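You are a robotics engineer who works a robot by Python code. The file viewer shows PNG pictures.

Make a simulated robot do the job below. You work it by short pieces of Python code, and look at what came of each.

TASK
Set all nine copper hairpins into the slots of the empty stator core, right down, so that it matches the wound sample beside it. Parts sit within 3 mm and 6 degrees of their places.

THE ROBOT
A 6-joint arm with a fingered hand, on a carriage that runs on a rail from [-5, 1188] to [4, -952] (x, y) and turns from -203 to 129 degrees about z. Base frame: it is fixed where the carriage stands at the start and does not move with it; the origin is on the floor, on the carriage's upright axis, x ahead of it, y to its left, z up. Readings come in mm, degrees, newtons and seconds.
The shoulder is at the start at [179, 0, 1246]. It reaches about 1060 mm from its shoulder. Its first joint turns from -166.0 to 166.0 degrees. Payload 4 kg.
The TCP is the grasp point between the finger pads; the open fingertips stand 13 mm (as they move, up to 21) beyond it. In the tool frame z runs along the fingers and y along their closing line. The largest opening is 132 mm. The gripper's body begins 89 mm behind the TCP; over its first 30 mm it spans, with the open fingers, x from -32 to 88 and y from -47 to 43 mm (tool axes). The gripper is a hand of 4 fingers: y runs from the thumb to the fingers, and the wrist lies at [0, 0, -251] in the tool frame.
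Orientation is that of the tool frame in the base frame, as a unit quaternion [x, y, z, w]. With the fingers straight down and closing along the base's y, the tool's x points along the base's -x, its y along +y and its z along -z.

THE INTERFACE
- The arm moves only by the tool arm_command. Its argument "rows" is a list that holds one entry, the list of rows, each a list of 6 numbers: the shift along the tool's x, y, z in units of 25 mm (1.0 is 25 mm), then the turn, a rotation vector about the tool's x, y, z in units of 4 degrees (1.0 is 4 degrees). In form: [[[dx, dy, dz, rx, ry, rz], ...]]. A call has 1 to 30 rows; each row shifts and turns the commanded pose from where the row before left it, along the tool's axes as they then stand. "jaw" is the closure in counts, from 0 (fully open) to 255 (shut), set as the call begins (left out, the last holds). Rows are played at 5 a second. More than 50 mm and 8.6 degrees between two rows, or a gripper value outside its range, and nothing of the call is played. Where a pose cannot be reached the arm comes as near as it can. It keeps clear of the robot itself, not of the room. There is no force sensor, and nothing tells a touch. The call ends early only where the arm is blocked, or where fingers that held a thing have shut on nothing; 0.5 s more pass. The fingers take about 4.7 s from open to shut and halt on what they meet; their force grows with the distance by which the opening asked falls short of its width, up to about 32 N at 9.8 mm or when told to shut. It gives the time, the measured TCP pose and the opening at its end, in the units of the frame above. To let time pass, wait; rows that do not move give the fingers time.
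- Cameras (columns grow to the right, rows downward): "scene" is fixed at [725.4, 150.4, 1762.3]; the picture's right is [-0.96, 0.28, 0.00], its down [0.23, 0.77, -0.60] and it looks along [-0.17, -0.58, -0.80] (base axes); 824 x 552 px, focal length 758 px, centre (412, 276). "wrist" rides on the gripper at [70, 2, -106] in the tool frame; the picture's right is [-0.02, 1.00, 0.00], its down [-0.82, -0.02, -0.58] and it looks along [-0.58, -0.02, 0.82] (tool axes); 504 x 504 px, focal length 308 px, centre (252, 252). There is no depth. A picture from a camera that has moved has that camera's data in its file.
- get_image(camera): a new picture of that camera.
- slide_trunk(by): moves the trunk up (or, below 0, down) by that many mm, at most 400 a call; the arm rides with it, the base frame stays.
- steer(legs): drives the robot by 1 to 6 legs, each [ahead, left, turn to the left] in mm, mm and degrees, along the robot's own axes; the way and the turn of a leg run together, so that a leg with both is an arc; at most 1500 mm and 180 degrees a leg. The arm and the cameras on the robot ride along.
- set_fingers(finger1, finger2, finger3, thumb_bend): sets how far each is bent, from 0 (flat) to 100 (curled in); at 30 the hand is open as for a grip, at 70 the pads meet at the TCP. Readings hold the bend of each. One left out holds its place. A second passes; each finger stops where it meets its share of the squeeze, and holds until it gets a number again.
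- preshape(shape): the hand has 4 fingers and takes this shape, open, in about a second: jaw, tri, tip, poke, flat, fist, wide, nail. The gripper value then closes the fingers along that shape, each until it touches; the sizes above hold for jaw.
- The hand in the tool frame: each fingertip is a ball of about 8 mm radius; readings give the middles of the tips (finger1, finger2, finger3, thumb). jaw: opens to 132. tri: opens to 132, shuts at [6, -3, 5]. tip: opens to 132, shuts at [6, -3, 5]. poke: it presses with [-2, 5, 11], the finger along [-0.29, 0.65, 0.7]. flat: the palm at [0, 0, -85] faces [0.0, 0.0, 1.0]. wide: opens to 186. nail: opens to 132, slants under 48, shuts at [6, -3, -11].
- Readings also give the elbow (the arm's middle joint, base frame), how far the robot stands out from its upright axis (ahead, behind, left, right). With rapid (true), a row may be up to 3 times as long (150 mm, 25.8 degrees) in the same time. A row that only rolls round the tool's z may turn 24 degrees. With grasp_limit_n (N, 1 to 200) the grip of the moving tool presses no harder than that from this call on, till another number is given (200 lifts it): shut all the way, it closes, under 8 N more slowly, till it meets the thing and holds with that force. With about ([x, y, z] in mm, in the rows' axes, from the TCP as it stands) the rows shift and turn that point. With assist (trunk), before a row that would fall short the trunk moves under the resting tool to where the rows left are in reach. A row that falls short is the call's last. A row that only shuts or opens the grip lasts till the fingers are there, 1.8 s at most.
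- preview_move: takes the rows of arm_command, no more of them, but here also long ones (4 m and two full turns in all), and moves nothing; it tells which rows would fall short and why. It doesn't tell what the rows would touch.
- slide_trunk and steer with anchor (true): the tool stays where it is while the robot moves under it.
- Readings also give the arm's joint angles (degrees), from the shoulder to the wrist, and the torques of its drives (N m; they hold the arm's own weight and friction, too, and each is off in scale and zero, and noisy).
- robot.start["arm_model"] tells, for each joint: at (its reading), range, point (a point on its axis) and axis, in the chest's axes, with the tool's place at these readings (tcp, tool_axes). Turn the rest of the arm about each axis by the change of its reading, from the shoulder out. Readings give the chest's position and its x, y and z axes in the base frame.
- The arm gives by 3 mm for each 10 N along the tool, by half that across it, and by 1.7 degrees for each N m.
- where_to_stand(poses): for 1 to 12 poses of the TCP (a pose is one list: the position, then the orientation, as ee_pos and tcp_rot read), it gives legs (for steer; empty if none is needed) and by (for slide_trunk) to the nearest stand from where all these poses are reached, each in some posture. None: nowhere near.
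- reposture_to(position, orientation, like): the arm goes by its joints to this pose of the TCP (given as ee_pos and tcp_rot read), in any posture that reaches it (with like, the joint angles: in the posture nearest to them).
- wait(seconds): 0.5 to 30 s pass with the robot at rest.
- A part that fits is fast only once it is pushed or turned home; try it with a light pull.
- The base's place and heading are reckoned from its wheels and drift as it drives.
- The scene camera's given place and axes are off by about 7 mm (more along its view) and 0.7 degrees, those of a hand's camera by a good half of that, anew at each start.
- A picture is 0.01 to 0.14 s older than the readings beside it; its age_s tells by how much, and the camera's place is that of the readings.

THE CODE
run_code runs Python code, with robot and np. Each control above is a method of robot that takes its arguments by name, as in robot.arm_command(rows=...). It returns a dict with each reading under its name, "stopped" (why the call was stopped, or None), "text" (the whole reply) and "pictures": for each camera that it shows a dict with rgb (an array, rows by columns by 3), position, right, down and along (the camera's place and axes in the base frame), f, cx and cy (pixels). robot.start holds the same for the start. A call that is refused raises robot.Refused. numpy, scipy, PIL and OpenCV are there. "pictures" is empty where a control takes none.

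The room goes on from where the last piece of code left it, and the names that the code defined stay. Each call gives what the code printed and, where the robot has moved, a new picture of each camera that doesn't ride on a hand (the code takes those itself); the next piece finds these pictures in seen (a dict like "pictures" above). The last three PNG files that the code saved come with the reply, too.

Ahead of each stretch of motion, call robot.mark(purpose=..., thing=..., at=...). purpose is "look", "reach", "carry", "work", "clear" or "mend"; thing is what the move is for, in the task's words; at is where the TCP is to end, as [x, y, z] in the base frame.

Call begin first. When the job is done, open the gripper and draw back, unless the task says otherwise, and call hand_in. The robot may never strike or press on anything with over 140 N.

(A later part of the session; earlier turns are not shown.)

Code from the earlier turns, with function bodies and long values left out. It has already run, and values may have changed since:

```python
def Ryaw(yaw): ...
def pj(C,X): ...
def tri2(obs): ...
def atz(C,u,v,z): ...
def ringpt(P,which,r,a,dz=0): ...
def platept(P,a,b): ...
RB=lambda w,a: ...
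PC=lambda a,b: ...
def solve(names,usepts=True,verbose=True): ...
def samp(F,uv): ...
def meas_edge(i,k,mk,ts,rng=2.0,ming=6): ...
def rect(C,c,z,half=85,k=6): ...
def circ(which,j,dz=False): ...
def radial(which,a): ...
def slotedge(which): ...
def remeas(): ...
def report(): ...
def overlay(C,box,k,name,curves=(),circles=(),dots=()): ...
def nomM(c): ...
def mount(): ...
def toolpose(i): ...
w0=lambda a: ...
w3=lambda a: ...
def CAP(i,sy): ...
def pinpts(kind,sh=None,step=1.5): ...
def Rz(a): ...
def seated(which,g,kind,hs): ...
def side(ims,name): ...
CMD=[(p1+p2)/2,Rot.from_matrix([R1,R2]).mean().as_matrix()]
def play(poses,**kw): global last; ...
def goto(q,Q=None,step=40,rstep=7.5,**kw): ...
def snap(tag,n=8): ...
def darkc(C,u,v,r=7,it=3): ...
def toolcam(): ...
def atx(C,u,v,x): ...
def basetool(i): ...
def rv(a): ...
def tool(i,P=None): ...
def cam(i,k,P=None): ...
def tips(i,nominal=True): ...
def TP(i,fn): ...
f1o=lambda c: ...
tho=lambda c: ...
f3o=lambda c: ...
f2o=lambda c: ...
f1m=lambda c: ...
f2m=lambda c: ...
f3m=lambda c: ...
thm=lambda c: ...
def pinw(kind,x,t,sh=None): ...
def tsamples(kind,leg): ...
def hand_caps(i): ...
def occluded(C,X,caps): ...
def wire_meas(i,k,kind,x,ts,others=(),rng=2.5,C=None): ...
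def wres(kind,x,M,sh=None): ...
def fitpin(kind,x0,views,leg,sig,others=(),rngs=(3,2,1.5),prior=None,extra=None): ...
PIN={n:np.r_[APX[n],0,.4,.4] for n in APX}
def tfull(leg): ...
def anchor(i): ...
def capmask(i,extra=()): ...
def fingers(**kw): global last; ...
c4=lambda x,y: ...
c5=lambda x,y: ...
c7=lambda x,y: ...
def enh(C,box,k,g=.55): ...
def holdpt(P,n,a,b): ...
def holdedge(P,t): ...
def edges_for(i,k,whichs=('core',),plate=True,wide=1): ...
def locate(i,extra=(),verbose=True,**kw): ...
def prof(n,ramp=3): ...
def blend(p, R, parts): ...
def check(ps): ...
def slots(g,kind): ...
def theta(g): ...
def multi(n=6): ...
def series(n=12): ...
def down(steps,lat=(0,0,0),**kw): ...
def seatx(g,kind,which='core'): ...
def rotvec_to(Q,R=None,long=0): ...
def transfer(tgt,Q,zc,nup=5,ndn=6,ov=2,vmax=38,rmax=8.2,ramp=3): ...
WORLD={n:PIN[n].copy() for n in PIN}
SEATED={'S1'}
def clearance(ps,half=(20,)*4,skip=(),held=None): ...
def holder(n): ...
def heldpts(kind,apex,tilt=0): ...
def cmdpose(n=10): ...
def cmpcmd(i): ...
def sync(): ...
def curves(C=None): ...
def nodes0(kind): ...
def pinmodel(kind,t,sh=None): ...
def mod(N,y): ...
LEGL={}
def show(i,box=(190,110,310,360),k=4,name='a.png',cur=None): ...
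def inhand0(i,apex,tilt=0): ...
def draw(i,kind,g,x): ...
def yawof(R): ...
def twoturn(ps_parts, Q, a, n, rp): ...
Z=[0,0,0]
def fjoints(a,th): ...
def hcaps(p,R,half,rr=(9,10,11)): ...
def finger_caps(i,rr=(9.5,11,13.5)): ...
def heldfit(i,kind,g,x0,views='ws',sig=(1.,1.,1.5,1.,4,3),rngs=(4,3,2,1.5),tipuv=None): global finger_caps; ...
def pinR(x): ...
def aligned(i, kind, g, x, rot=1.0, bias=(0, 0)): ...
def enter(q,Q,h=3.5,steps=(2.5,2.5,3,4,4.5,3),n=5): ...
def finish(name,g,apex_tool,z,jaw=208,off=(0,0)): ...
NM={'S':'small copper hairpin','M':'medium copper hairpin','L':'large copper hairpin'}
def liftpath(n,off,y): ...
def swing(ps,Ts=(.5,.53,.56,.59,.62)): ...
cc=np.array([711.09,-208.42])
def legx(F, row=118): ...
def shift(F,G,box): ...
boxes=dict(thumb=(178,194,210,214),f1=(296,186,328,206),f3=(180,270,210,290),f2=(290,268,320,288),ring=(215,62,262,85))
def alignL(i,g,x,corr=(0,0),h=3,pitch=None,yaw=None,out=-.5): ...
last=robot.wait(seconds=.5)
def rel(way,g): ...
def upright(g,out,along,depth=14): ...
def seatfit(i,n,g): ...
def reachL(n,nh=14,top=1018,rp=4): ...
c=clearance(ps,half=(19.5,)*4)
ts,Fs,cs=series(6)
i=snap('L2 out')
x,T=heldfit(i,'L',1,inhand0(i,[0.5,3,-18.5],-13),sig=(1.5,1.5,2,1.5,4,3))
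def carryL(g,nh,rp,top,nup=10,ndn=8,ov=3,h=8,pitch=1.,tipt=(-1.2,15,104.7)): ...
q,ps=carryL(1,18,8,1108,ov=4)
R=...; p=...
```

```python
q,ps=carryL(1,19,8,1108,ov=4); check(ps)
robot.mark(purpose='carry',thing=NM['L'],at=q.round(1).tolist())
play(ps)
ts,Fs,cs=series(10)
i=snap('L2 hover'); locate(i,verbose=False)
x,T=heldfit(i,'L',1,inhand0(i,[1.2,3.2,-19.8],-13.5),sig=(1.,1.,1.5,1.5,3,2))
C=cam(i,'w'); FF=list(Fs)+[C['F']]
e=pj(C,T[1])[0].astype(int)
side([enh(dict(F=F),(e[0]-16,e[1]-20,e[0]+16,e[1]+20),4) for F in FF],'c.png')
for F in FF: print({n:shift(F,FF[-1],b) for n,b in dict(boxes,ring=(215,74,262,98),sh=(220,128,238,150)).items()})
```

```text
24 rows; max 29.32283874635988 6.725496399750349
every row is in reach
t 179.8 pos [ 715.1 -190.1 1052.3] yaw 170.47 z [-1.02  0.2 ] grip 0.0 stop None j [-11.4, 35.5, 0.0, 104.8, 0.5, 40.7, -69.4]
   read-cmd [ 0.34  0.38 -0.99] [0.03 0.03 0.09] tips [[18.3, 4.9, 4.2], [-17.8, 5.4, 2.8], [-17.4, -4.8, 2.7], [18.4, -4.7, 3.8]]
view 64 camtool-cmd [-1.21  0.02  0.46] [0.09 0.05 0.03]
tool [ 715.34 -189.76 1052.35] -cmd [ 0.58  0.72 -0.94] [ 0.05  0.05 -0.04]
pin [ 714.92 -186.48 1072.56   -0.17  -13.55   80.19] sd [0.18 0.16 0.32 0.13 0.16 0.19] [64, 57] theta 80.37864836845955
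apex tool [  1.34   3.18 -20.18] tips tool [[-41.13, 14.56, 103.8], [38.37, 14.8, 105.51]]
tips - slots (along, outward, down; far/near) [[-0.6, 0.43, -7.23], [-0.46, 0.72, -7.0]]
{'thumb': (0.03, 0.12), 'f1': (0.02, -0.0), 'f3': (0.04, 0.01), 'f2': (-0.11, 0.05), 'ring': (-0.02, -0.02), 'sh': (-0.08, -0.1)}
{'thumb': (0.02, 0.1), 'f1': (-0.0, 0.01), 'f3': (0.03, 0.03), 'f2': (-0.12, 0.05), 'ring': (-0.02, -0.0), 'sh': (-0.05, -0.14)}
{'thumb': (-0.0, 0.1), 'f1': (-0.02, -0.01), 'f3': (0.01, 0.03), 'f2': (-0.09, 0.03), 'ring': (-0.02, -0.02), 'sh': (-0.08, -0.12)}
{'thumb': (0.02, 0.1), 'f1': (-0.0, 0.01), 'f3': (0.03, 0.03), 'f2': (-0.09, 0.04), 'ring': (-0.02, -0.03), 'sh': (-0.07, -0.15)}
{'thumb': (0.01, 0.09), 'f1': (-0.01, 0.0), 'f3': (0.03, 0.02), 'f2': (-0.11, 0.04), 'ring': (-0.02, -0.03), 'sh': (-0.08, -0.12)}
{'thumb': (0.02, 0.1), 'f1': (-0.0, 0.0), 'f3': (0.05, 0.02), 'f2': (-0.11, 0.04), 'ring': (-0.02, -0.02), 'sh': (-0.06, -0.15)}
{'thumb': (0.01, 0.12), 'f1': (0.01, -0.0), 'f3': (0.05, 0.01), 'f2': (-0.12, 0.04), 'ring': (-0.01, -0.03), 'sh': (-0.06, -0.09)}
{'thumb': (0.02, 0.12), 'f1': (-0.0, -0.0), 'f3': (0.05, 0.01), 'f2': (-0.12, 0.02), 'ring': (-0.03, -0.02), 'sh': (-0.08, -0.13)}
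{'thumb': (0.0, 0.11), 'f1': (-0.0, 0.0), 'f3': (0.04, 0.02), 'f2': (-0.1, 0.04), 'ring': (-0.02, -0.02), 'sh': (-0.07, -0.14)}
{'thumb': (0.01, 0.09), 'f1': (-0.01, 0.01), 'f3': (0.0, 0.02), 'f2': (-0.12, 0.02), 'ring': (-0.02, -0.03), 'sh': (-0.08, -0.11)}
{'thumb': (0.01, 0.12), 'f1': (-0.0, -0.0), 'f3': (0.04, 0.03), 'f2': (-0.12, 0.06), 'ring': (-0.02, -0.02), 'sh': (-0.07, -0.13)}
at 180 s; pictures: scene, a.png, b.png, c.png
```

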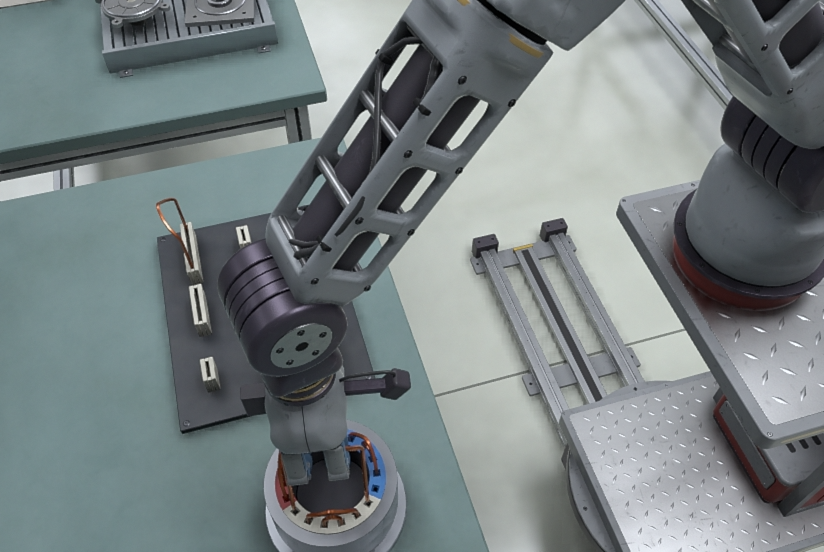

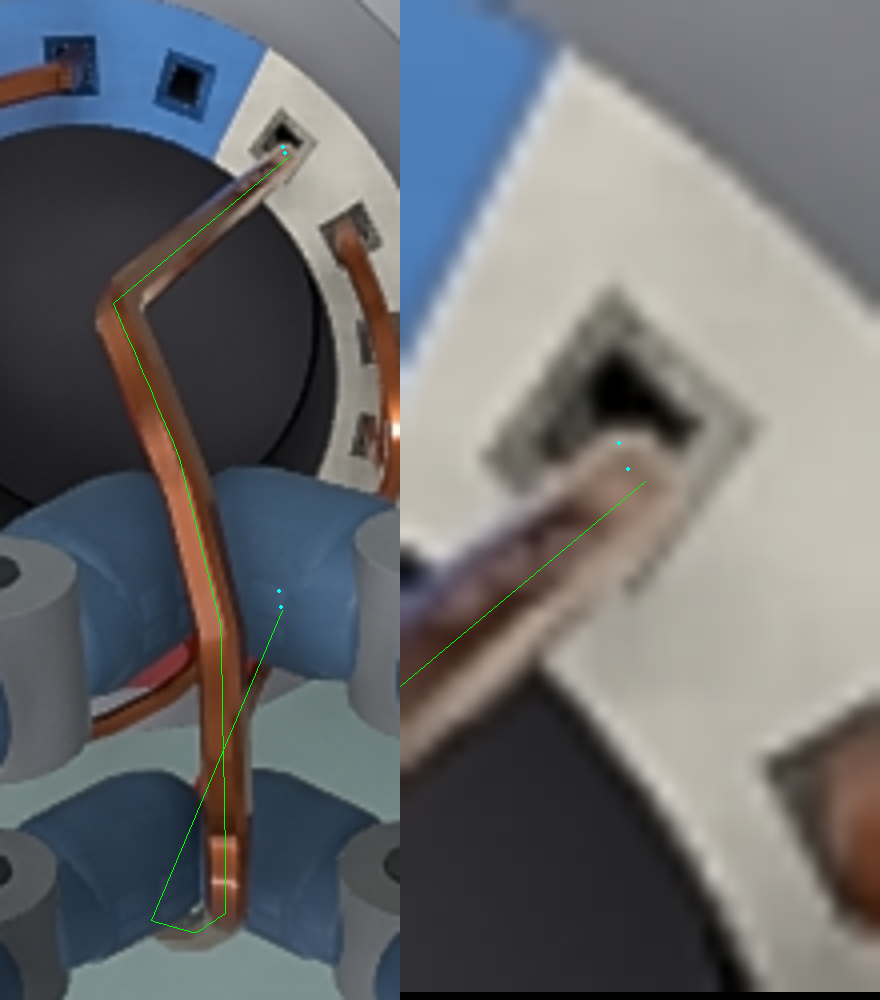

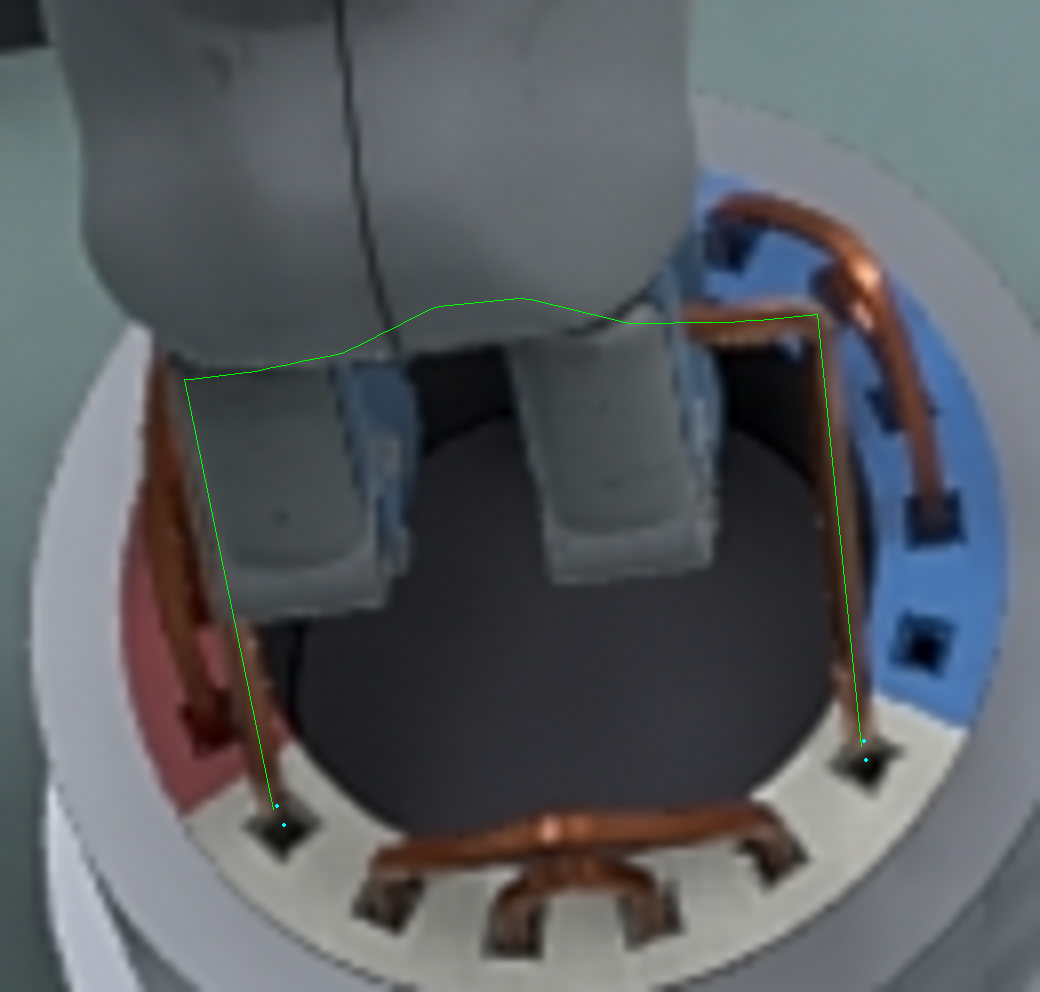

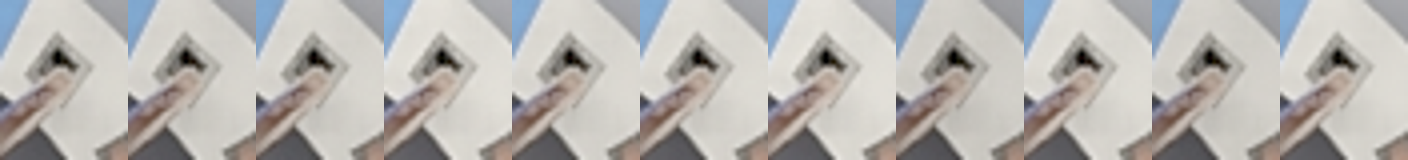

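```python
ps=rel([(.2,-.4,1.2),(.4,-.7,3.6),(.4,-.7,6.4),(.4,-.6,9.2),(.4,-.2,11.7),(.4,.3,13)],1); check(ps)
robot.mark(purpose='carry',thing=NM['L'],at=ps[-1][0].round(1).tolist())
play(ps)
p,R=tool(i); xa=R.T@(x[:3]-p)
i=snap('L2 tips in'); locate(i,verbose=False)
x,T=heldfit(i,'L',1,inhand0(i,xa,-13.5),sig=(1,1,1.5,1.5,3,2))
print('apex to seat',(seatx(1,'L')[:3]-x[:3])@Ryaw(90+theta(1)))
```

```text
6 rows; max 2.801785145224335 0.0
every row is in reach
t 181.5 pos [ 713.9 -190.4 1039.2] yaw 170.47 z [-1.02  0.2 ] grip 0.0 stop None j [-11.3, 36.7, 0.0, 105.2, 0.5, 39.1, -69.6]
   read-cmd [-0.52 -0.28 -1.09] [0.03 0.03 0.09] tips [[18.3, 4.9, 4.2], [-17.8, 5.4, 2.8], [-17.4, -4.8, 2.7], [18.4, -4.7, 3.8]]
view 65 camtool-cmd [-0.89  0.26 -0.28] [0.03 0.02 0.04]
tool [ 714.68 -190.75 1039.12] -cmd [ 0.26 -0.63 -1.17] [ 0.04  0.03 -0.04]
pin [ 714.31 -187.58 1059.3    -0.13  -14.19   80.37] sd [0.17 0.14 0.32 0.13 0.15 0.17] [68, 62] theta 80.37864836845955
apex tool [  1.27   3.07 -20.16] tips tool [[-41.02, 15.99, 103.74], [38.48, 15.97, 105.36]]
tips - slots (along, outward, down; far/near) [[-0.06, 0.75, 5.91], [0.08, 0.79, 6.1]]
apex to seat [-0.31 30.82 72.31]
at 181 s; pictures: scene, a.png, b.png
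```

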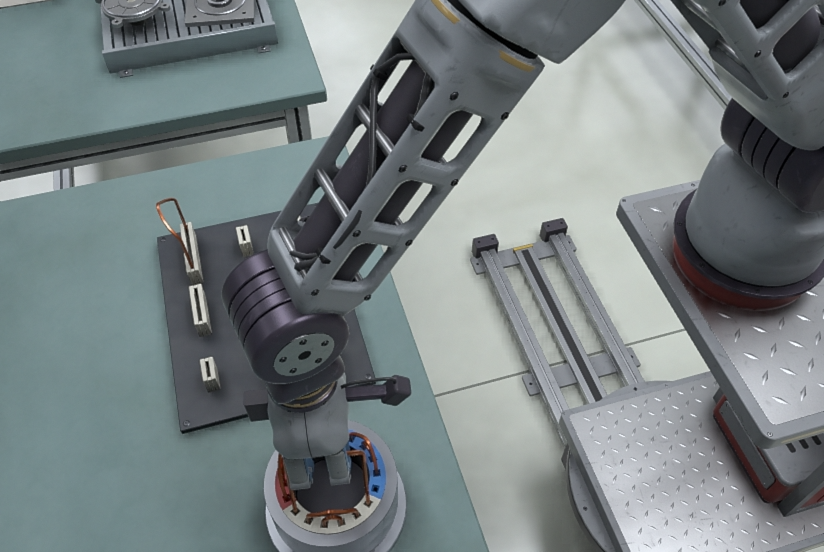

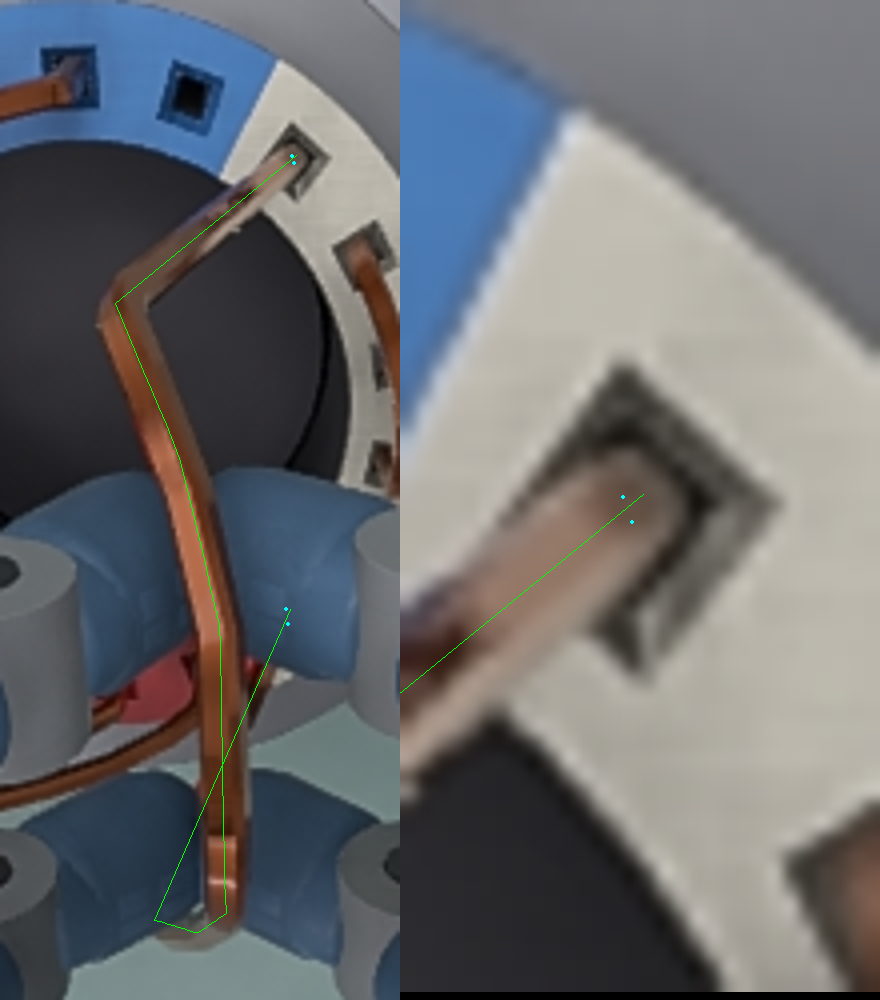

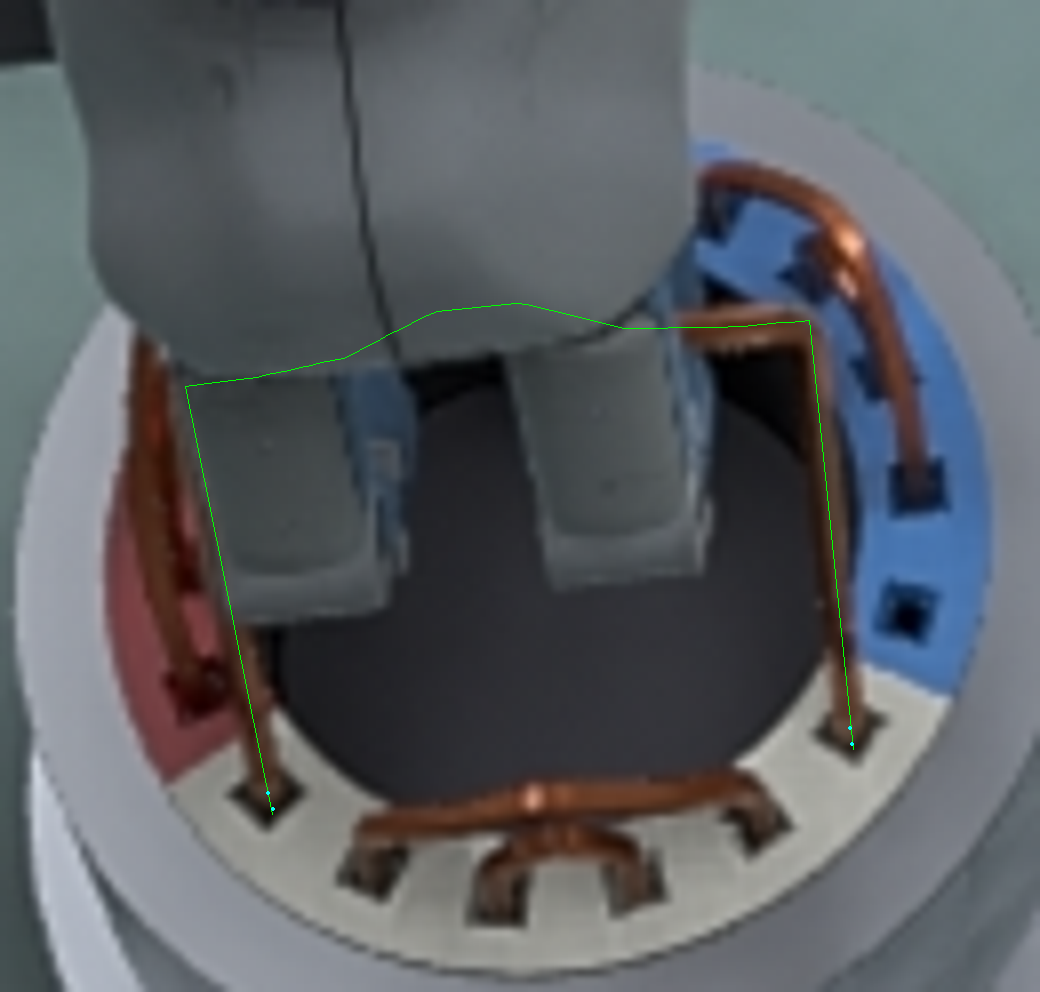

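```python
def home(g,apex,z=980.6):
    tgt=seatx(g,'L')[:3]-CMD[1]@np.array(apex); tgt[2]=z; d=tgt-CMD[0]
    u=prof(8,3); dz=[0,0,.1,.4,1,2.2,4.5,8]; H=-d[2]
    zs=8+(H-8)*np.array([.11,.28,.48,.68,.86,.97,1])
    return [(CMD[0]+d*[a,a,0]-[0,0,w],CMD[1]) for a,w in zip(u,dz)]+[(CMD[0]+d*[1,1,0]-[0,0,w],CMD[1]) for w in zs]
ps=home(1,[1.2,6.3,-19.8]); check(ps); assert clearance(ps,half=(5,)*4,skip=['L2'])>0
clearance(ps[-1:],half=(20,)*4,skip=['L2'])
robot.mark(purpose='carry',thing=NM['L'],at=ps[-1][0].round(1).tolist())
play(ps)
i=snap('L2 low'); locate(i,verbose=False)
x,T=heldfit(i,'L',1,inhand0(i,[1.2,6.3,-19.8],0),sig=(1,1.5,2,1.5,3,2))
```

```text
15 rows; max 10.338349835610982 0.0
every row is in reach
clearance {'S2': 12.7, 'M2': 0.7}
clearance {'L1': 26.2, 'S2': 16.8, 'M2': 7.6}
t 184.8 pos [ 719.9 -163.6  981. ] yaw 170.47 z [-1.02  0.2 ] grip 0.0 stop None j [-14.0, 43.6, 0.0, 103.4, 0.6, 34.0, -67.0]
   read-cmd [0.35 0.01 0.4 ] [0.03 0.03 0.09] tips [[18.3, 7.3, 4.2], [-17.7, 6.8, 5.0], [-17.4, -5.7, 4.0], [18.4, -4.7, 3.8]]
view 66 camtool-cmd [-0.64  0.13  0.96] [ 0.08 -0.04 -0.05]
tool [ 719.59 -163.11  980.51] -cmd [ 0.04  0.49 -0.09] [ 0.14  0.05 -0.01]
pin [ 719.55 -156.05  999.57    0.8    -0.21   81.55] sd [0.25 0.1  0.29 0.27 0.13 0.15] [56, 30] theta 80.37864836845955
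apex tool [  1.58   7.01 -19.02] tips tool [[-39.12, -10.03, 104.91], [40.38, -11.67, 105.28]]
tips - slots (along, outward, down; far/near) [[1.72, 3.0, 65.72], [1.84, 1.38, 64.61]]
at 185 s; pictures: scene, a.png, b.png
```

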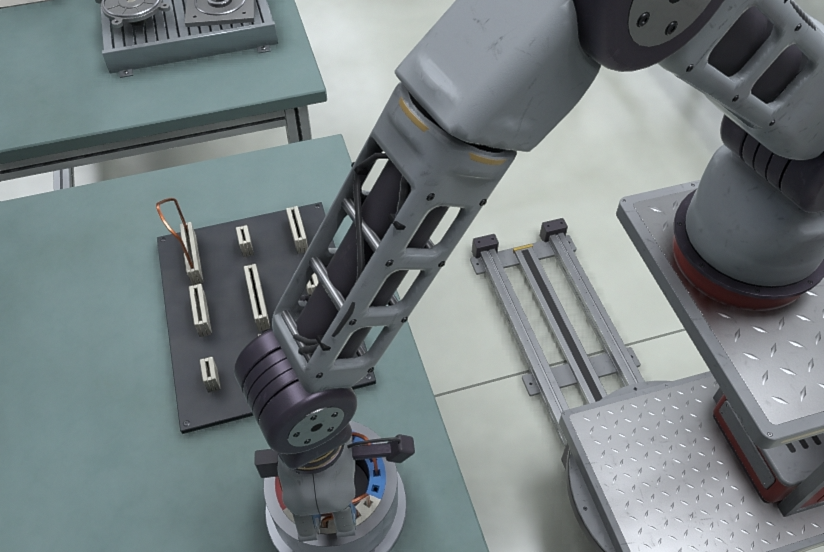

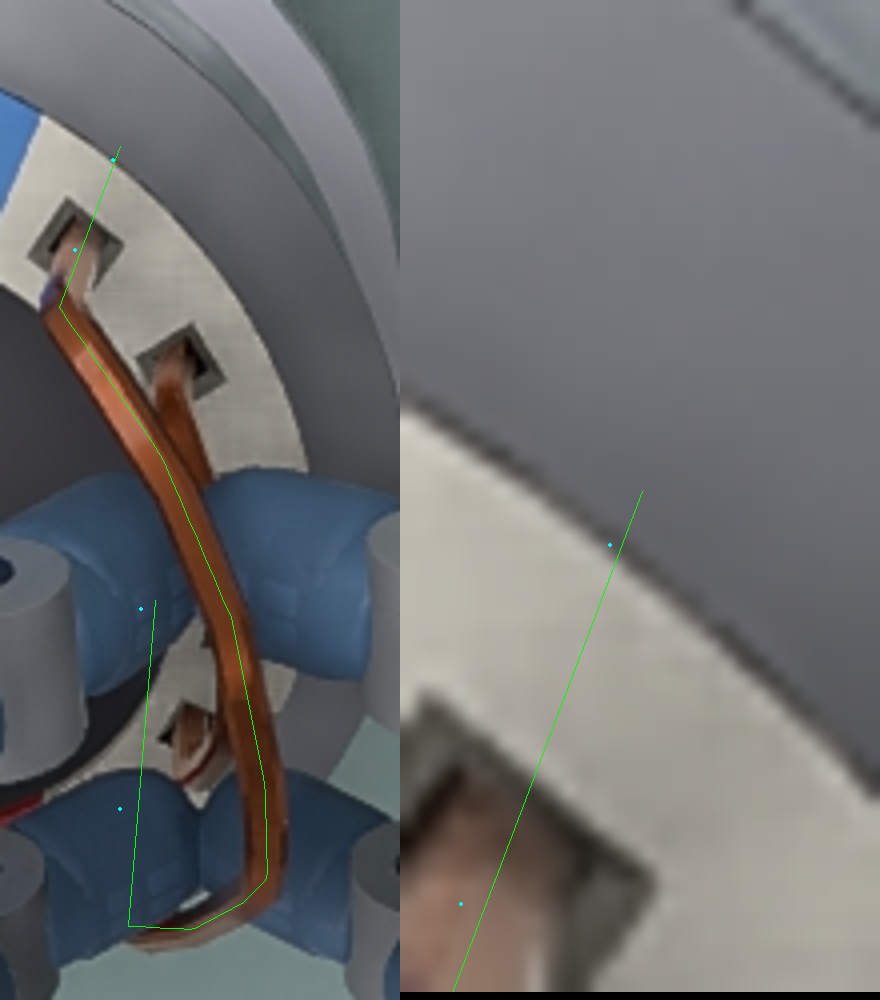

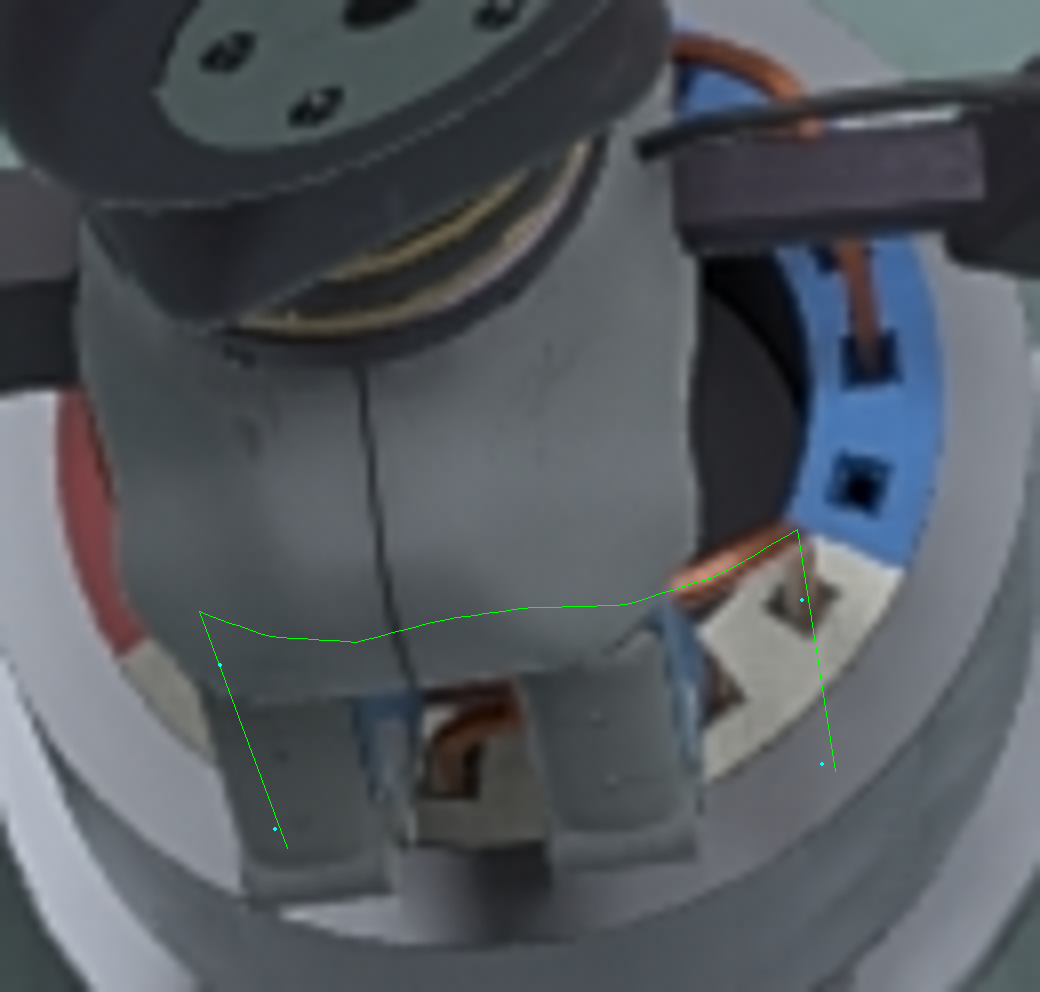

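```python
def release(n,g):
    robot.mark(purpose='clear',thing=NM['L'],at=CMD[0].round(1).tolist())
    play([(CMD[0].copy(),CMD[1])],jaw=208)
    i=snap(n+' rel'); locate(i,verbose=False)
    WORLD[n]=seatx(g,'L'); SEATED.add(n)
    overlay(cam(i,'w'),(160,100,340,340),4,'a.png',curves=curves(cam(i,'w')))
    return i,seatfit(i,n,g)
i,x=release('L2',1)
```

```text
t 185.5 pos [ 719.9 -163.5  981.3] yaw 170.47 z [-1.02  0.2 ] grip 24.0 stop None j [-14.0, 43.5, 0.0, 103.4, 0.6, 34.0, -67.0]
   read-cmd [0.35 0.11 0.7 ] [0.03 0.03 0.09] tips [[17.6, 19.3, 4.6], [-17.5, 20.0, 4.8], [-17.8, -18.4, 5.4], [18.0, -19.2, 4.5]]
view 67 camtool-cmd [-0.65  0.24  1.15] [ 0.08 -0.03 -0.04]
tool [ 719.44 -162.94  980.83] -cmd [-0.11  0.67  0.23] [ 0.12  0.05 -0.01]
seat dev [ 1.68 -0.06 -1.54  1.11  1.31 -1.43] [0.56 0.35 0.71 0.55 1.2  0.84] [26, 11]
at 186 s; pictures: scene, a.png, b.png
```

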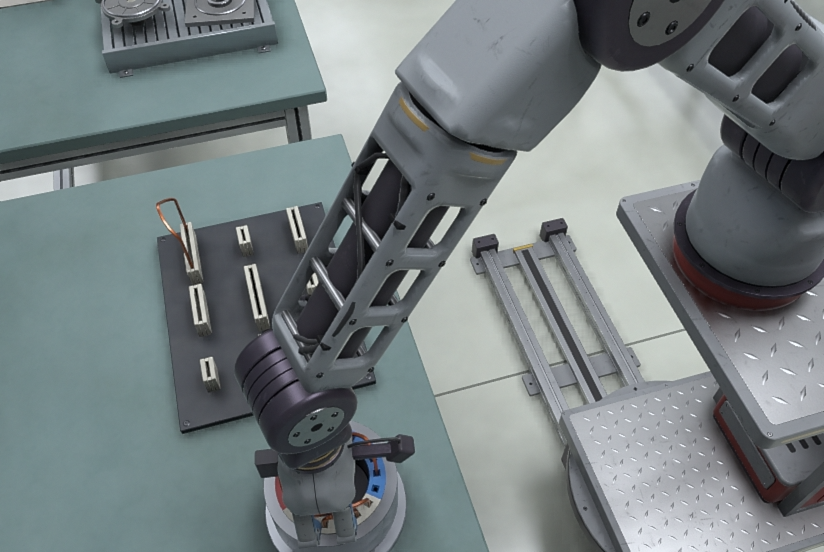

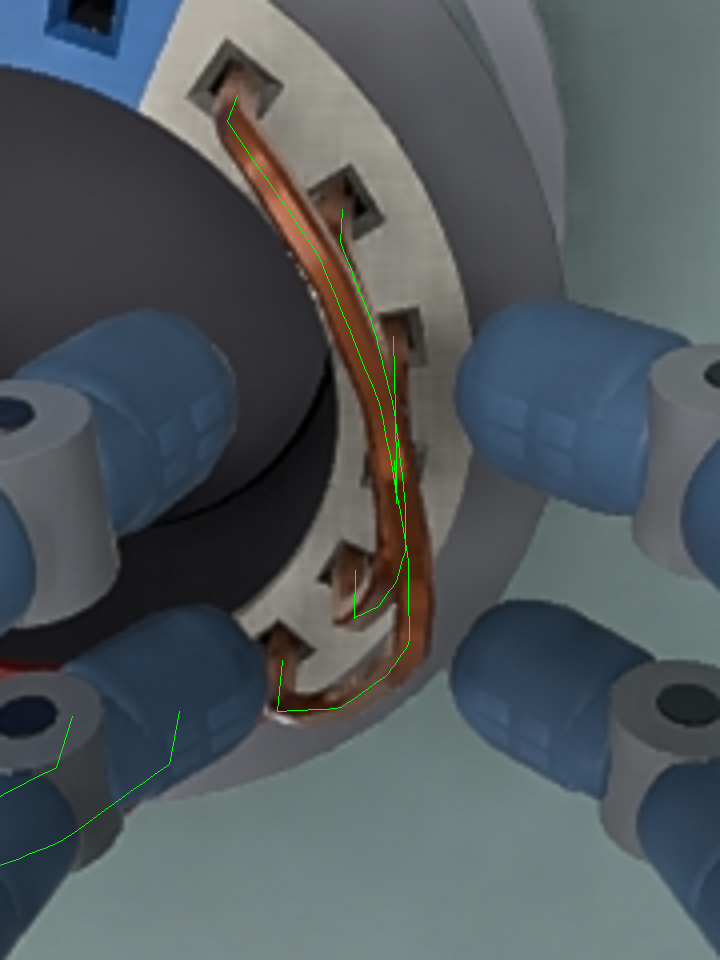

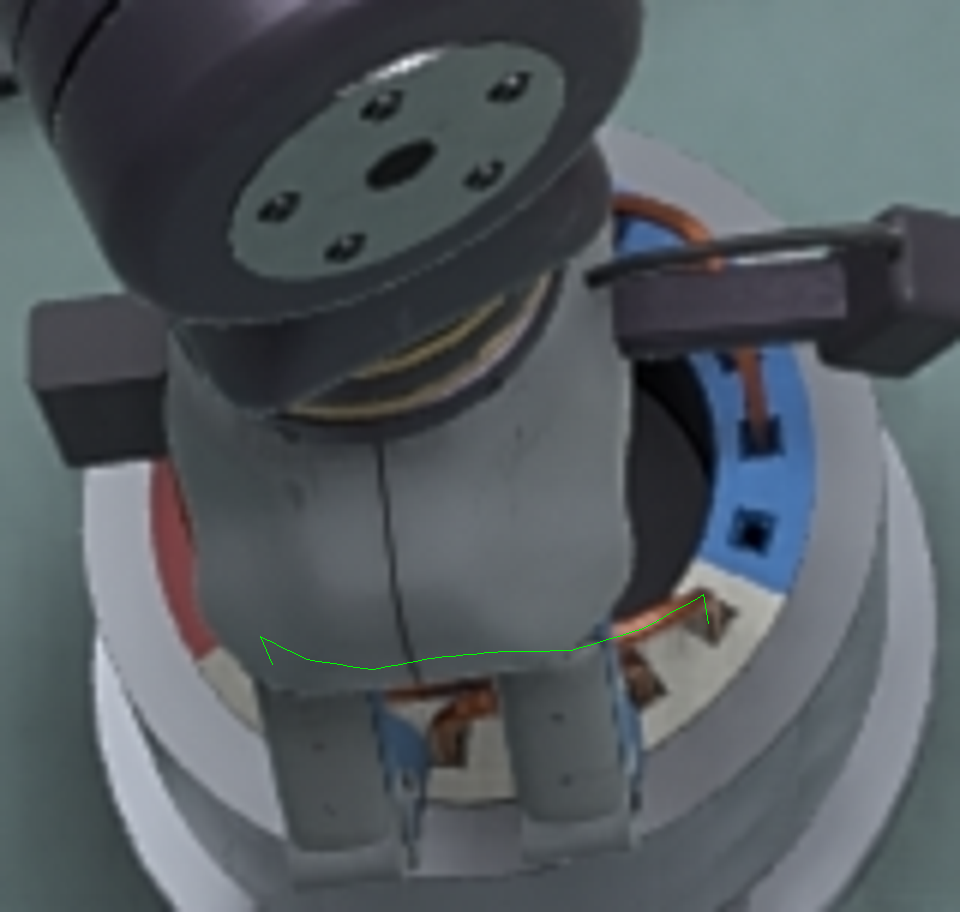

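```python
sync()
q,ps=reachL('L3',nh=17,top=1019,rp=5); check(ps); c=clearance(ps,half=(19.5,)*4)
for k in (1,2,3,4,5,16,17,18,19): print(k,ps[k][0])
assert c>2.5
robot.mark(purpose='reach',thing=NM['L'],at=q.round(1).tolist())
play(ps)
i=snap('L3 at'); locate(i,verbose=False)
p,R=tool(i); print('apex tool',R.T@(PIN['L3'][:3]-p)); show(i,box=(170,70,310,320))
overlay(cam(i,'s'),(250,400,410,552),6,'b.png',curves=curves())
```

```text
sync [ 0.12 -0.27 -0.25] [-0.01  0.03 -0.03]
24 rows; max 38.830172114945796 6.36870809143061
every row is in reach
clearance {'L1': 15.8, 'S2': 16.8, 'L2': 4.1, 'M2': 7.3, 'L3': 6.0}
1 [ 719.67 -163.87  993.73]
2 [ 720.3  -166.19 1005.62]
3 [ 723.42 -177.65 1016.18]
4 [ 729.49 -199.93 1019.  ]
5 [ 738.08 -231.44 1019.  ]
16 [ 844.22 -621.02 1017.62]
17 [ 847.35 -632.48 1011.41]
18 [ 847.98 -634.8  1001.48]
19 [ 847.98 -634.8   991.03]
t 190.6 pos [ 848.3 -633.8  963.1] yaw 90.49 z [-0.16  0.16] grip 25.5 stop None j [26.7, 67.1, 0.0, 53.9, 0.1, 59.3, -27.2]
   read-cmd [0.32 1.   0.04] [0.16 0.16 0.19] tips [[18.3, 20.0, 5.1], [-18.4, 19.2, 5.3], [-17.8, -19.9, 4.7], [17.7, -20.4, 4.8]]
view 68 camtool-cmd [-0.3   0.04  1.3 ] [0.15 0.06 0.15]
tool [ 847.95 -633.83  963.89] -cmd [-0.03  0.97  0.83] [0.17 0.12 0.14]
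apex tool [ -0.95   4.98 -20.18]
at 191 s; pictures: scene, a.png, b.png
```

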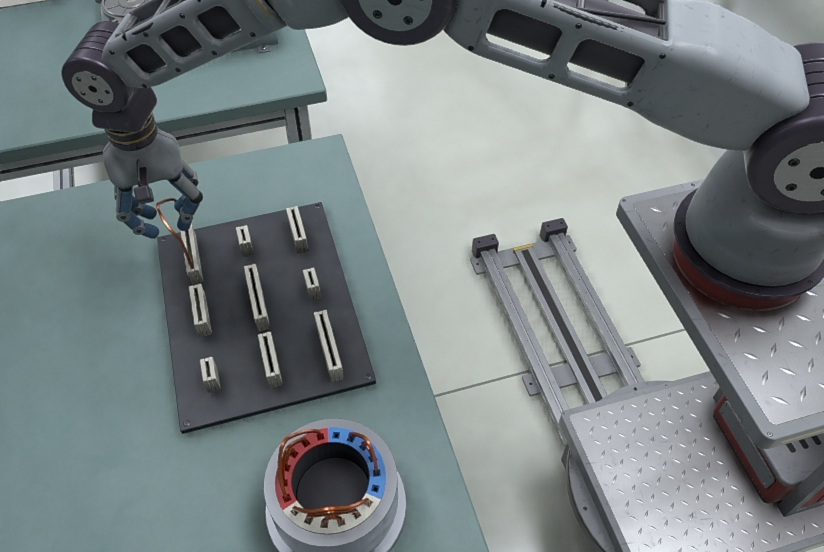

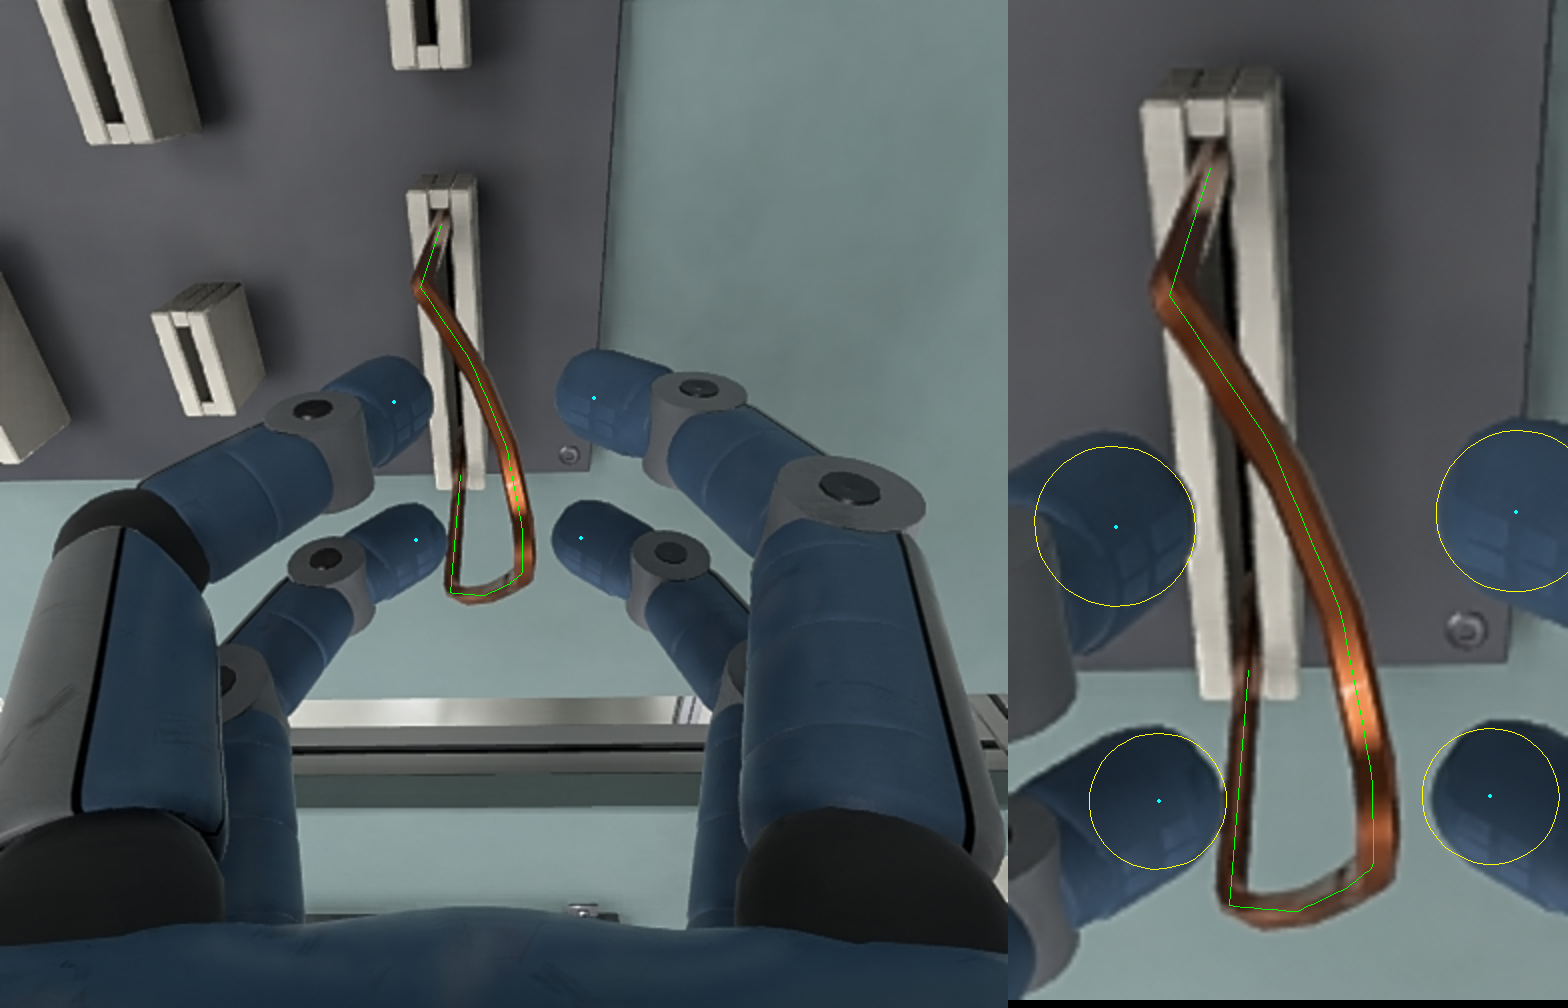

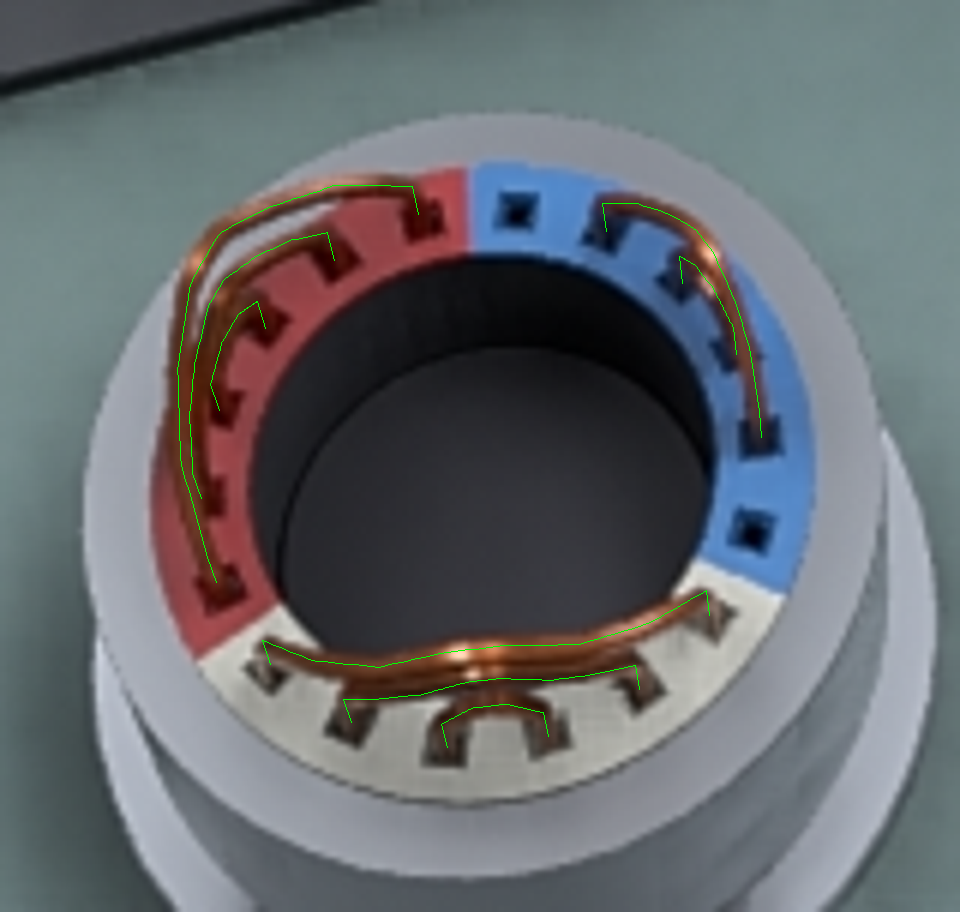

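```python
ps=liftpath('L3',np.array([0,0,1.9]),-635.0); ps[0]=(ps[0][0]-[0,0,2.5],ps[0][1]); ps[1]=(ps[1][0]-[0,0,1.5],ps[1][1])
print(CMD[0],ps[0][0]); check(ps)
fingers(finger1=72,finger2=72,finger3=72,thumb_bend=72)
assert min(last['bend'])>=70.5
robot.mark(purpose='carry',thing=NM['L'],at=ps[-1][0].round(1).tolist())
play(ps)
ts,Fs,cs=series(6)
i=snap('L3 out'); locate(i,verbose=False)
x,T=heldfit(i,'L',2,inhand0(i,[1,3,-19.8],-13.3),sig=(1.5,1.5,2,1.5,4,3))
side([enh(dict(F=F),(190,60,310,320),2) for F in Fs[:6]],'c.png')
for F in Fs: print({n:shift(F,Fs[-1],b) for n,b in boxes.items() if n!='ring'})
show(i,box=(170,50,310,320),cur=[pinw('L',x,tfull(LEGL['L']))])
```

```text
[ 847.98 -634.8   963.06] [ 847.68 -635.    965.4 ]
13 rows; max 8.558621384311845 0.0
every row is in reach
t 191.5 pos [ 848.1 -633.9  963. ] yaw 90.49 z [-0.24  0.08] grip 0.1 stop None j [26.7, 67.0, 0.0, 54.0, 0.1, 59.2, -27.2]
   bend [71.0, 71.0, 71.0, 70.0] tips [[18.3, 6.8, 4.1], [-18.1, 7.4, 2.7], [-18.0, -6.7, 3.1], [17.7, -6.5, 4.1]]
Traceback (most recent call last):
  File "code101", line 4, in <module>
    assert min(last['bend'])>=70.5
           ^^^^^^^^^^^^^^^^^^^^^^^
AssertionError
at 192 s; pictures: scene
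```

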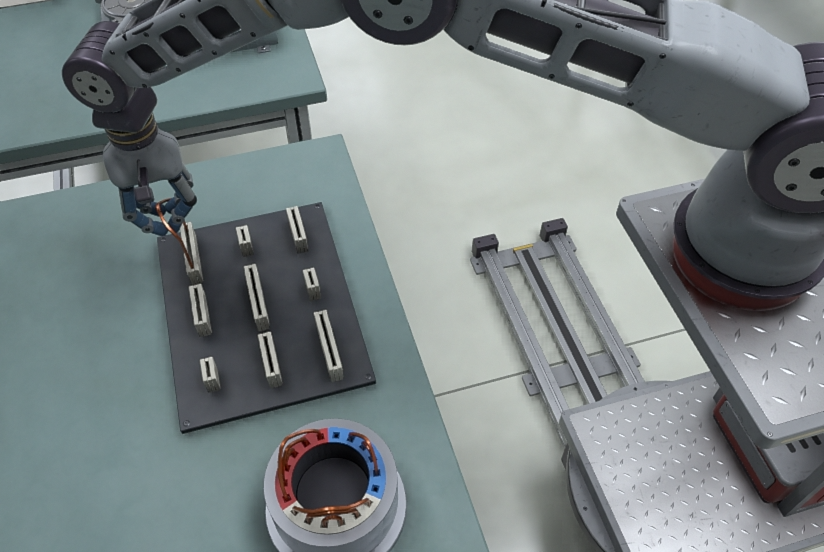

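```python
i=snap('L3 grip'); locate(i,verbose=False)
side([enh(cam(k,'w'),(195,130,300,310),5) for k in (48,52,i)],'a.png')
```

```text
view 69 camtool-cmd [-0.47 -0.08  1.31] [0.14 0.05 0.18]
tool [ 847.81 -633.87  963.84] -cmd [-0.16  0.94  0.78] [0.14 0.15 0.15]
at 192 s; pictures: a.png
```

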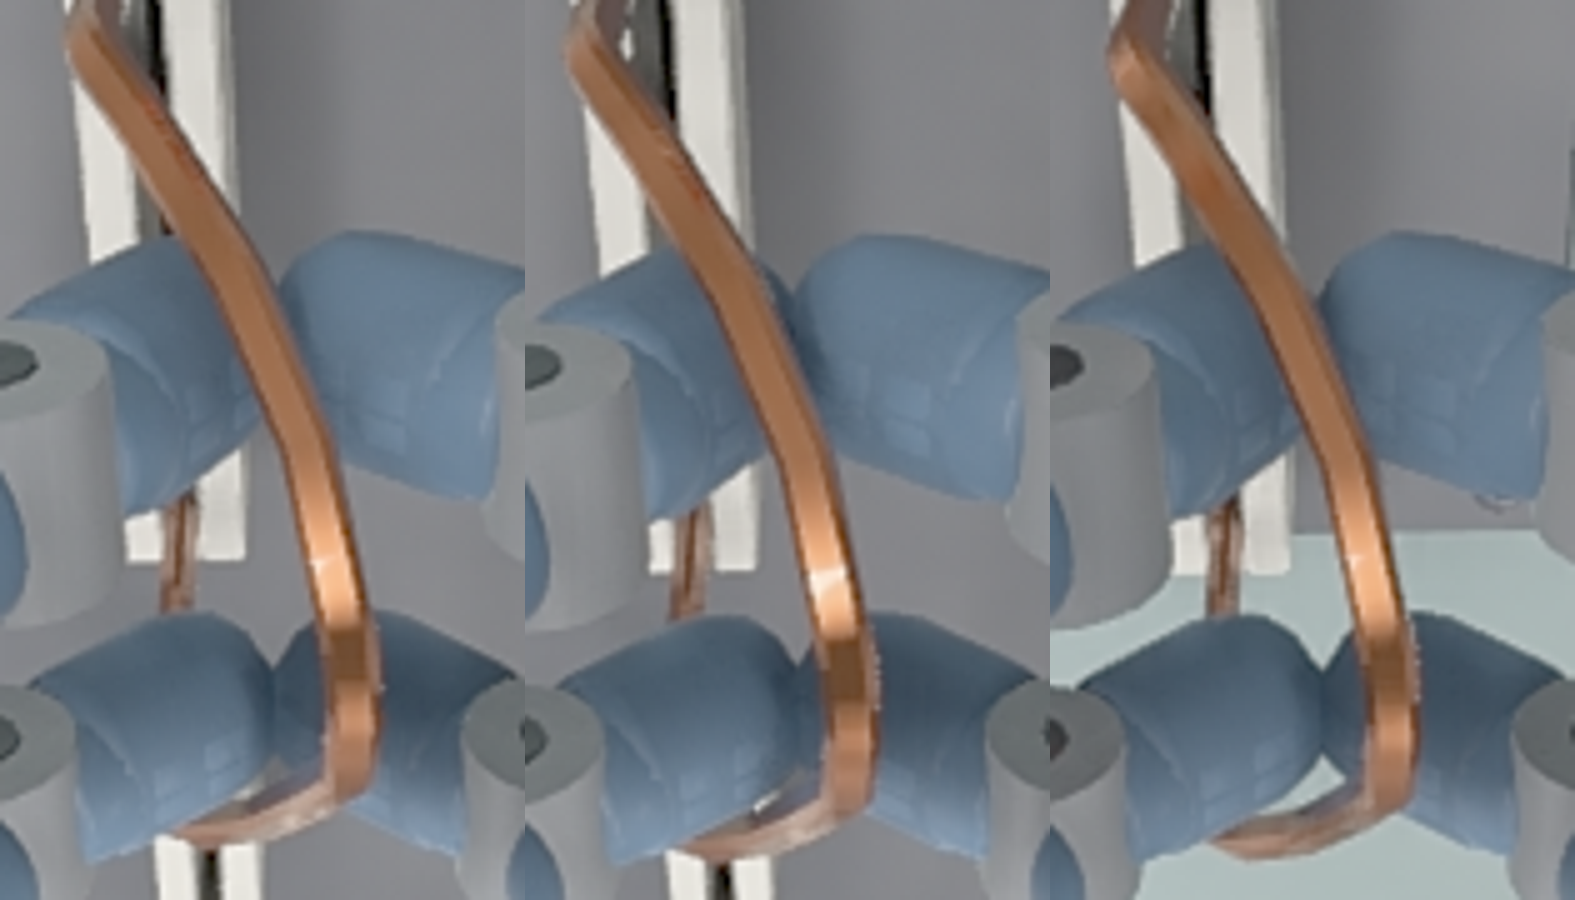

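```python
robot.mark(purpose='carry',thing=NM['L'],at=ps[-1][0].round(1).tolist())
play(ps)
ts,Fs,cs=series(6)
i=snap('L3 out'); locate(i,verbose=False)
x,T=heldfit(i,'L',2,inhand0(i,[1,3,-19.8],-13.3),sig=(1.5,1.5,2,1.5,4,3))
side([enh(dict(F=F),(190,60,310,320),2) for F in Fs[:6]],'c.png')
for F in Fs: print({n:shift(F,Fs[-1],b) for n,b in boxes.items() if n!='ring'})
show(i,box=(170,50,310,320),cur=[pinw('L',x,tfull(LEGL['L']))])
```

```text
t 194.4 pos [ 828.8 -634.5 1015.1] yaw 90.49 z [-0.16  0.16] grip 0.1 stop None j [27.4, 60.2, 0.0, 60.2, 0.1, 59.8, -27.9]
   read-cmd [-0.38  0.5   0.7 ] [0.16 0.16 0.19] tips [[17.7, 4.9, 3.5], [-18.5, 5.0, 3.0], [-18.3, -5.2, 3.1], [19.0, -4.0, 4.1]]
view 70 camtool-cmd [-0.4   0.05  0.48] [0.21 0.05 0.15]
tool [ 828.84 -634.33 1014.35] -cmd [-0.34  0.67 -0.05] [0.18 0.11 0.13]
pin [ 831.9  -632.41 1035.42   -1.77  -13.68    0.59] sd [0.12 0.19 0.34 0.16 0.12 0.13] [70, 69] theta -159.62135163154045
apex tool [  1.96   3.03 -21.07] tips tool [[-42.01, 15.12, 102.32], [37.45, 15.2, 105.01]]
tips - slots (along, outward, down; far/near) [[524.21, 4.81, 28.72], [370.16, -22.37, 31.16]]
{'thumb': (0.0, -0.02), 'f1': (-0.05, 0.0), 'f3': (0.08, 0.08), 'f2': (-0.02, 0.08)}
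{'thumb': (-0.45, -0.12), 'f1': (0.48, -0.04), 'f3': (0.15, 0.04), 'f2': (-0.08, 0.09)}
{'thumb': (-0.47, -0.12), 'f1': (0.46, -0.0), 'f3': (0.18, 0.07), 'f2': (-0.13, 0.1)}
{'thumb': (0.01, -0.02), 'f1': (-0.05, 0.02), 'f3': (0.06, 0.04), 'f2': (-0.03, 0.07)}
{'thumb': (-0.72, -0.06), 'f1': (0.67, -0.12), 'f3': (0.21, 0.06), 'f2': (-0.11, 0.09)}
{'thumb': (0.0, -0.01), 'f1': (-0.05, 0.03), 'f3': (0.06, 0.09), 'f2': (-0.06, 0.06)}
at 195 s; pictures: scene, b.png, c.png, a.png
```

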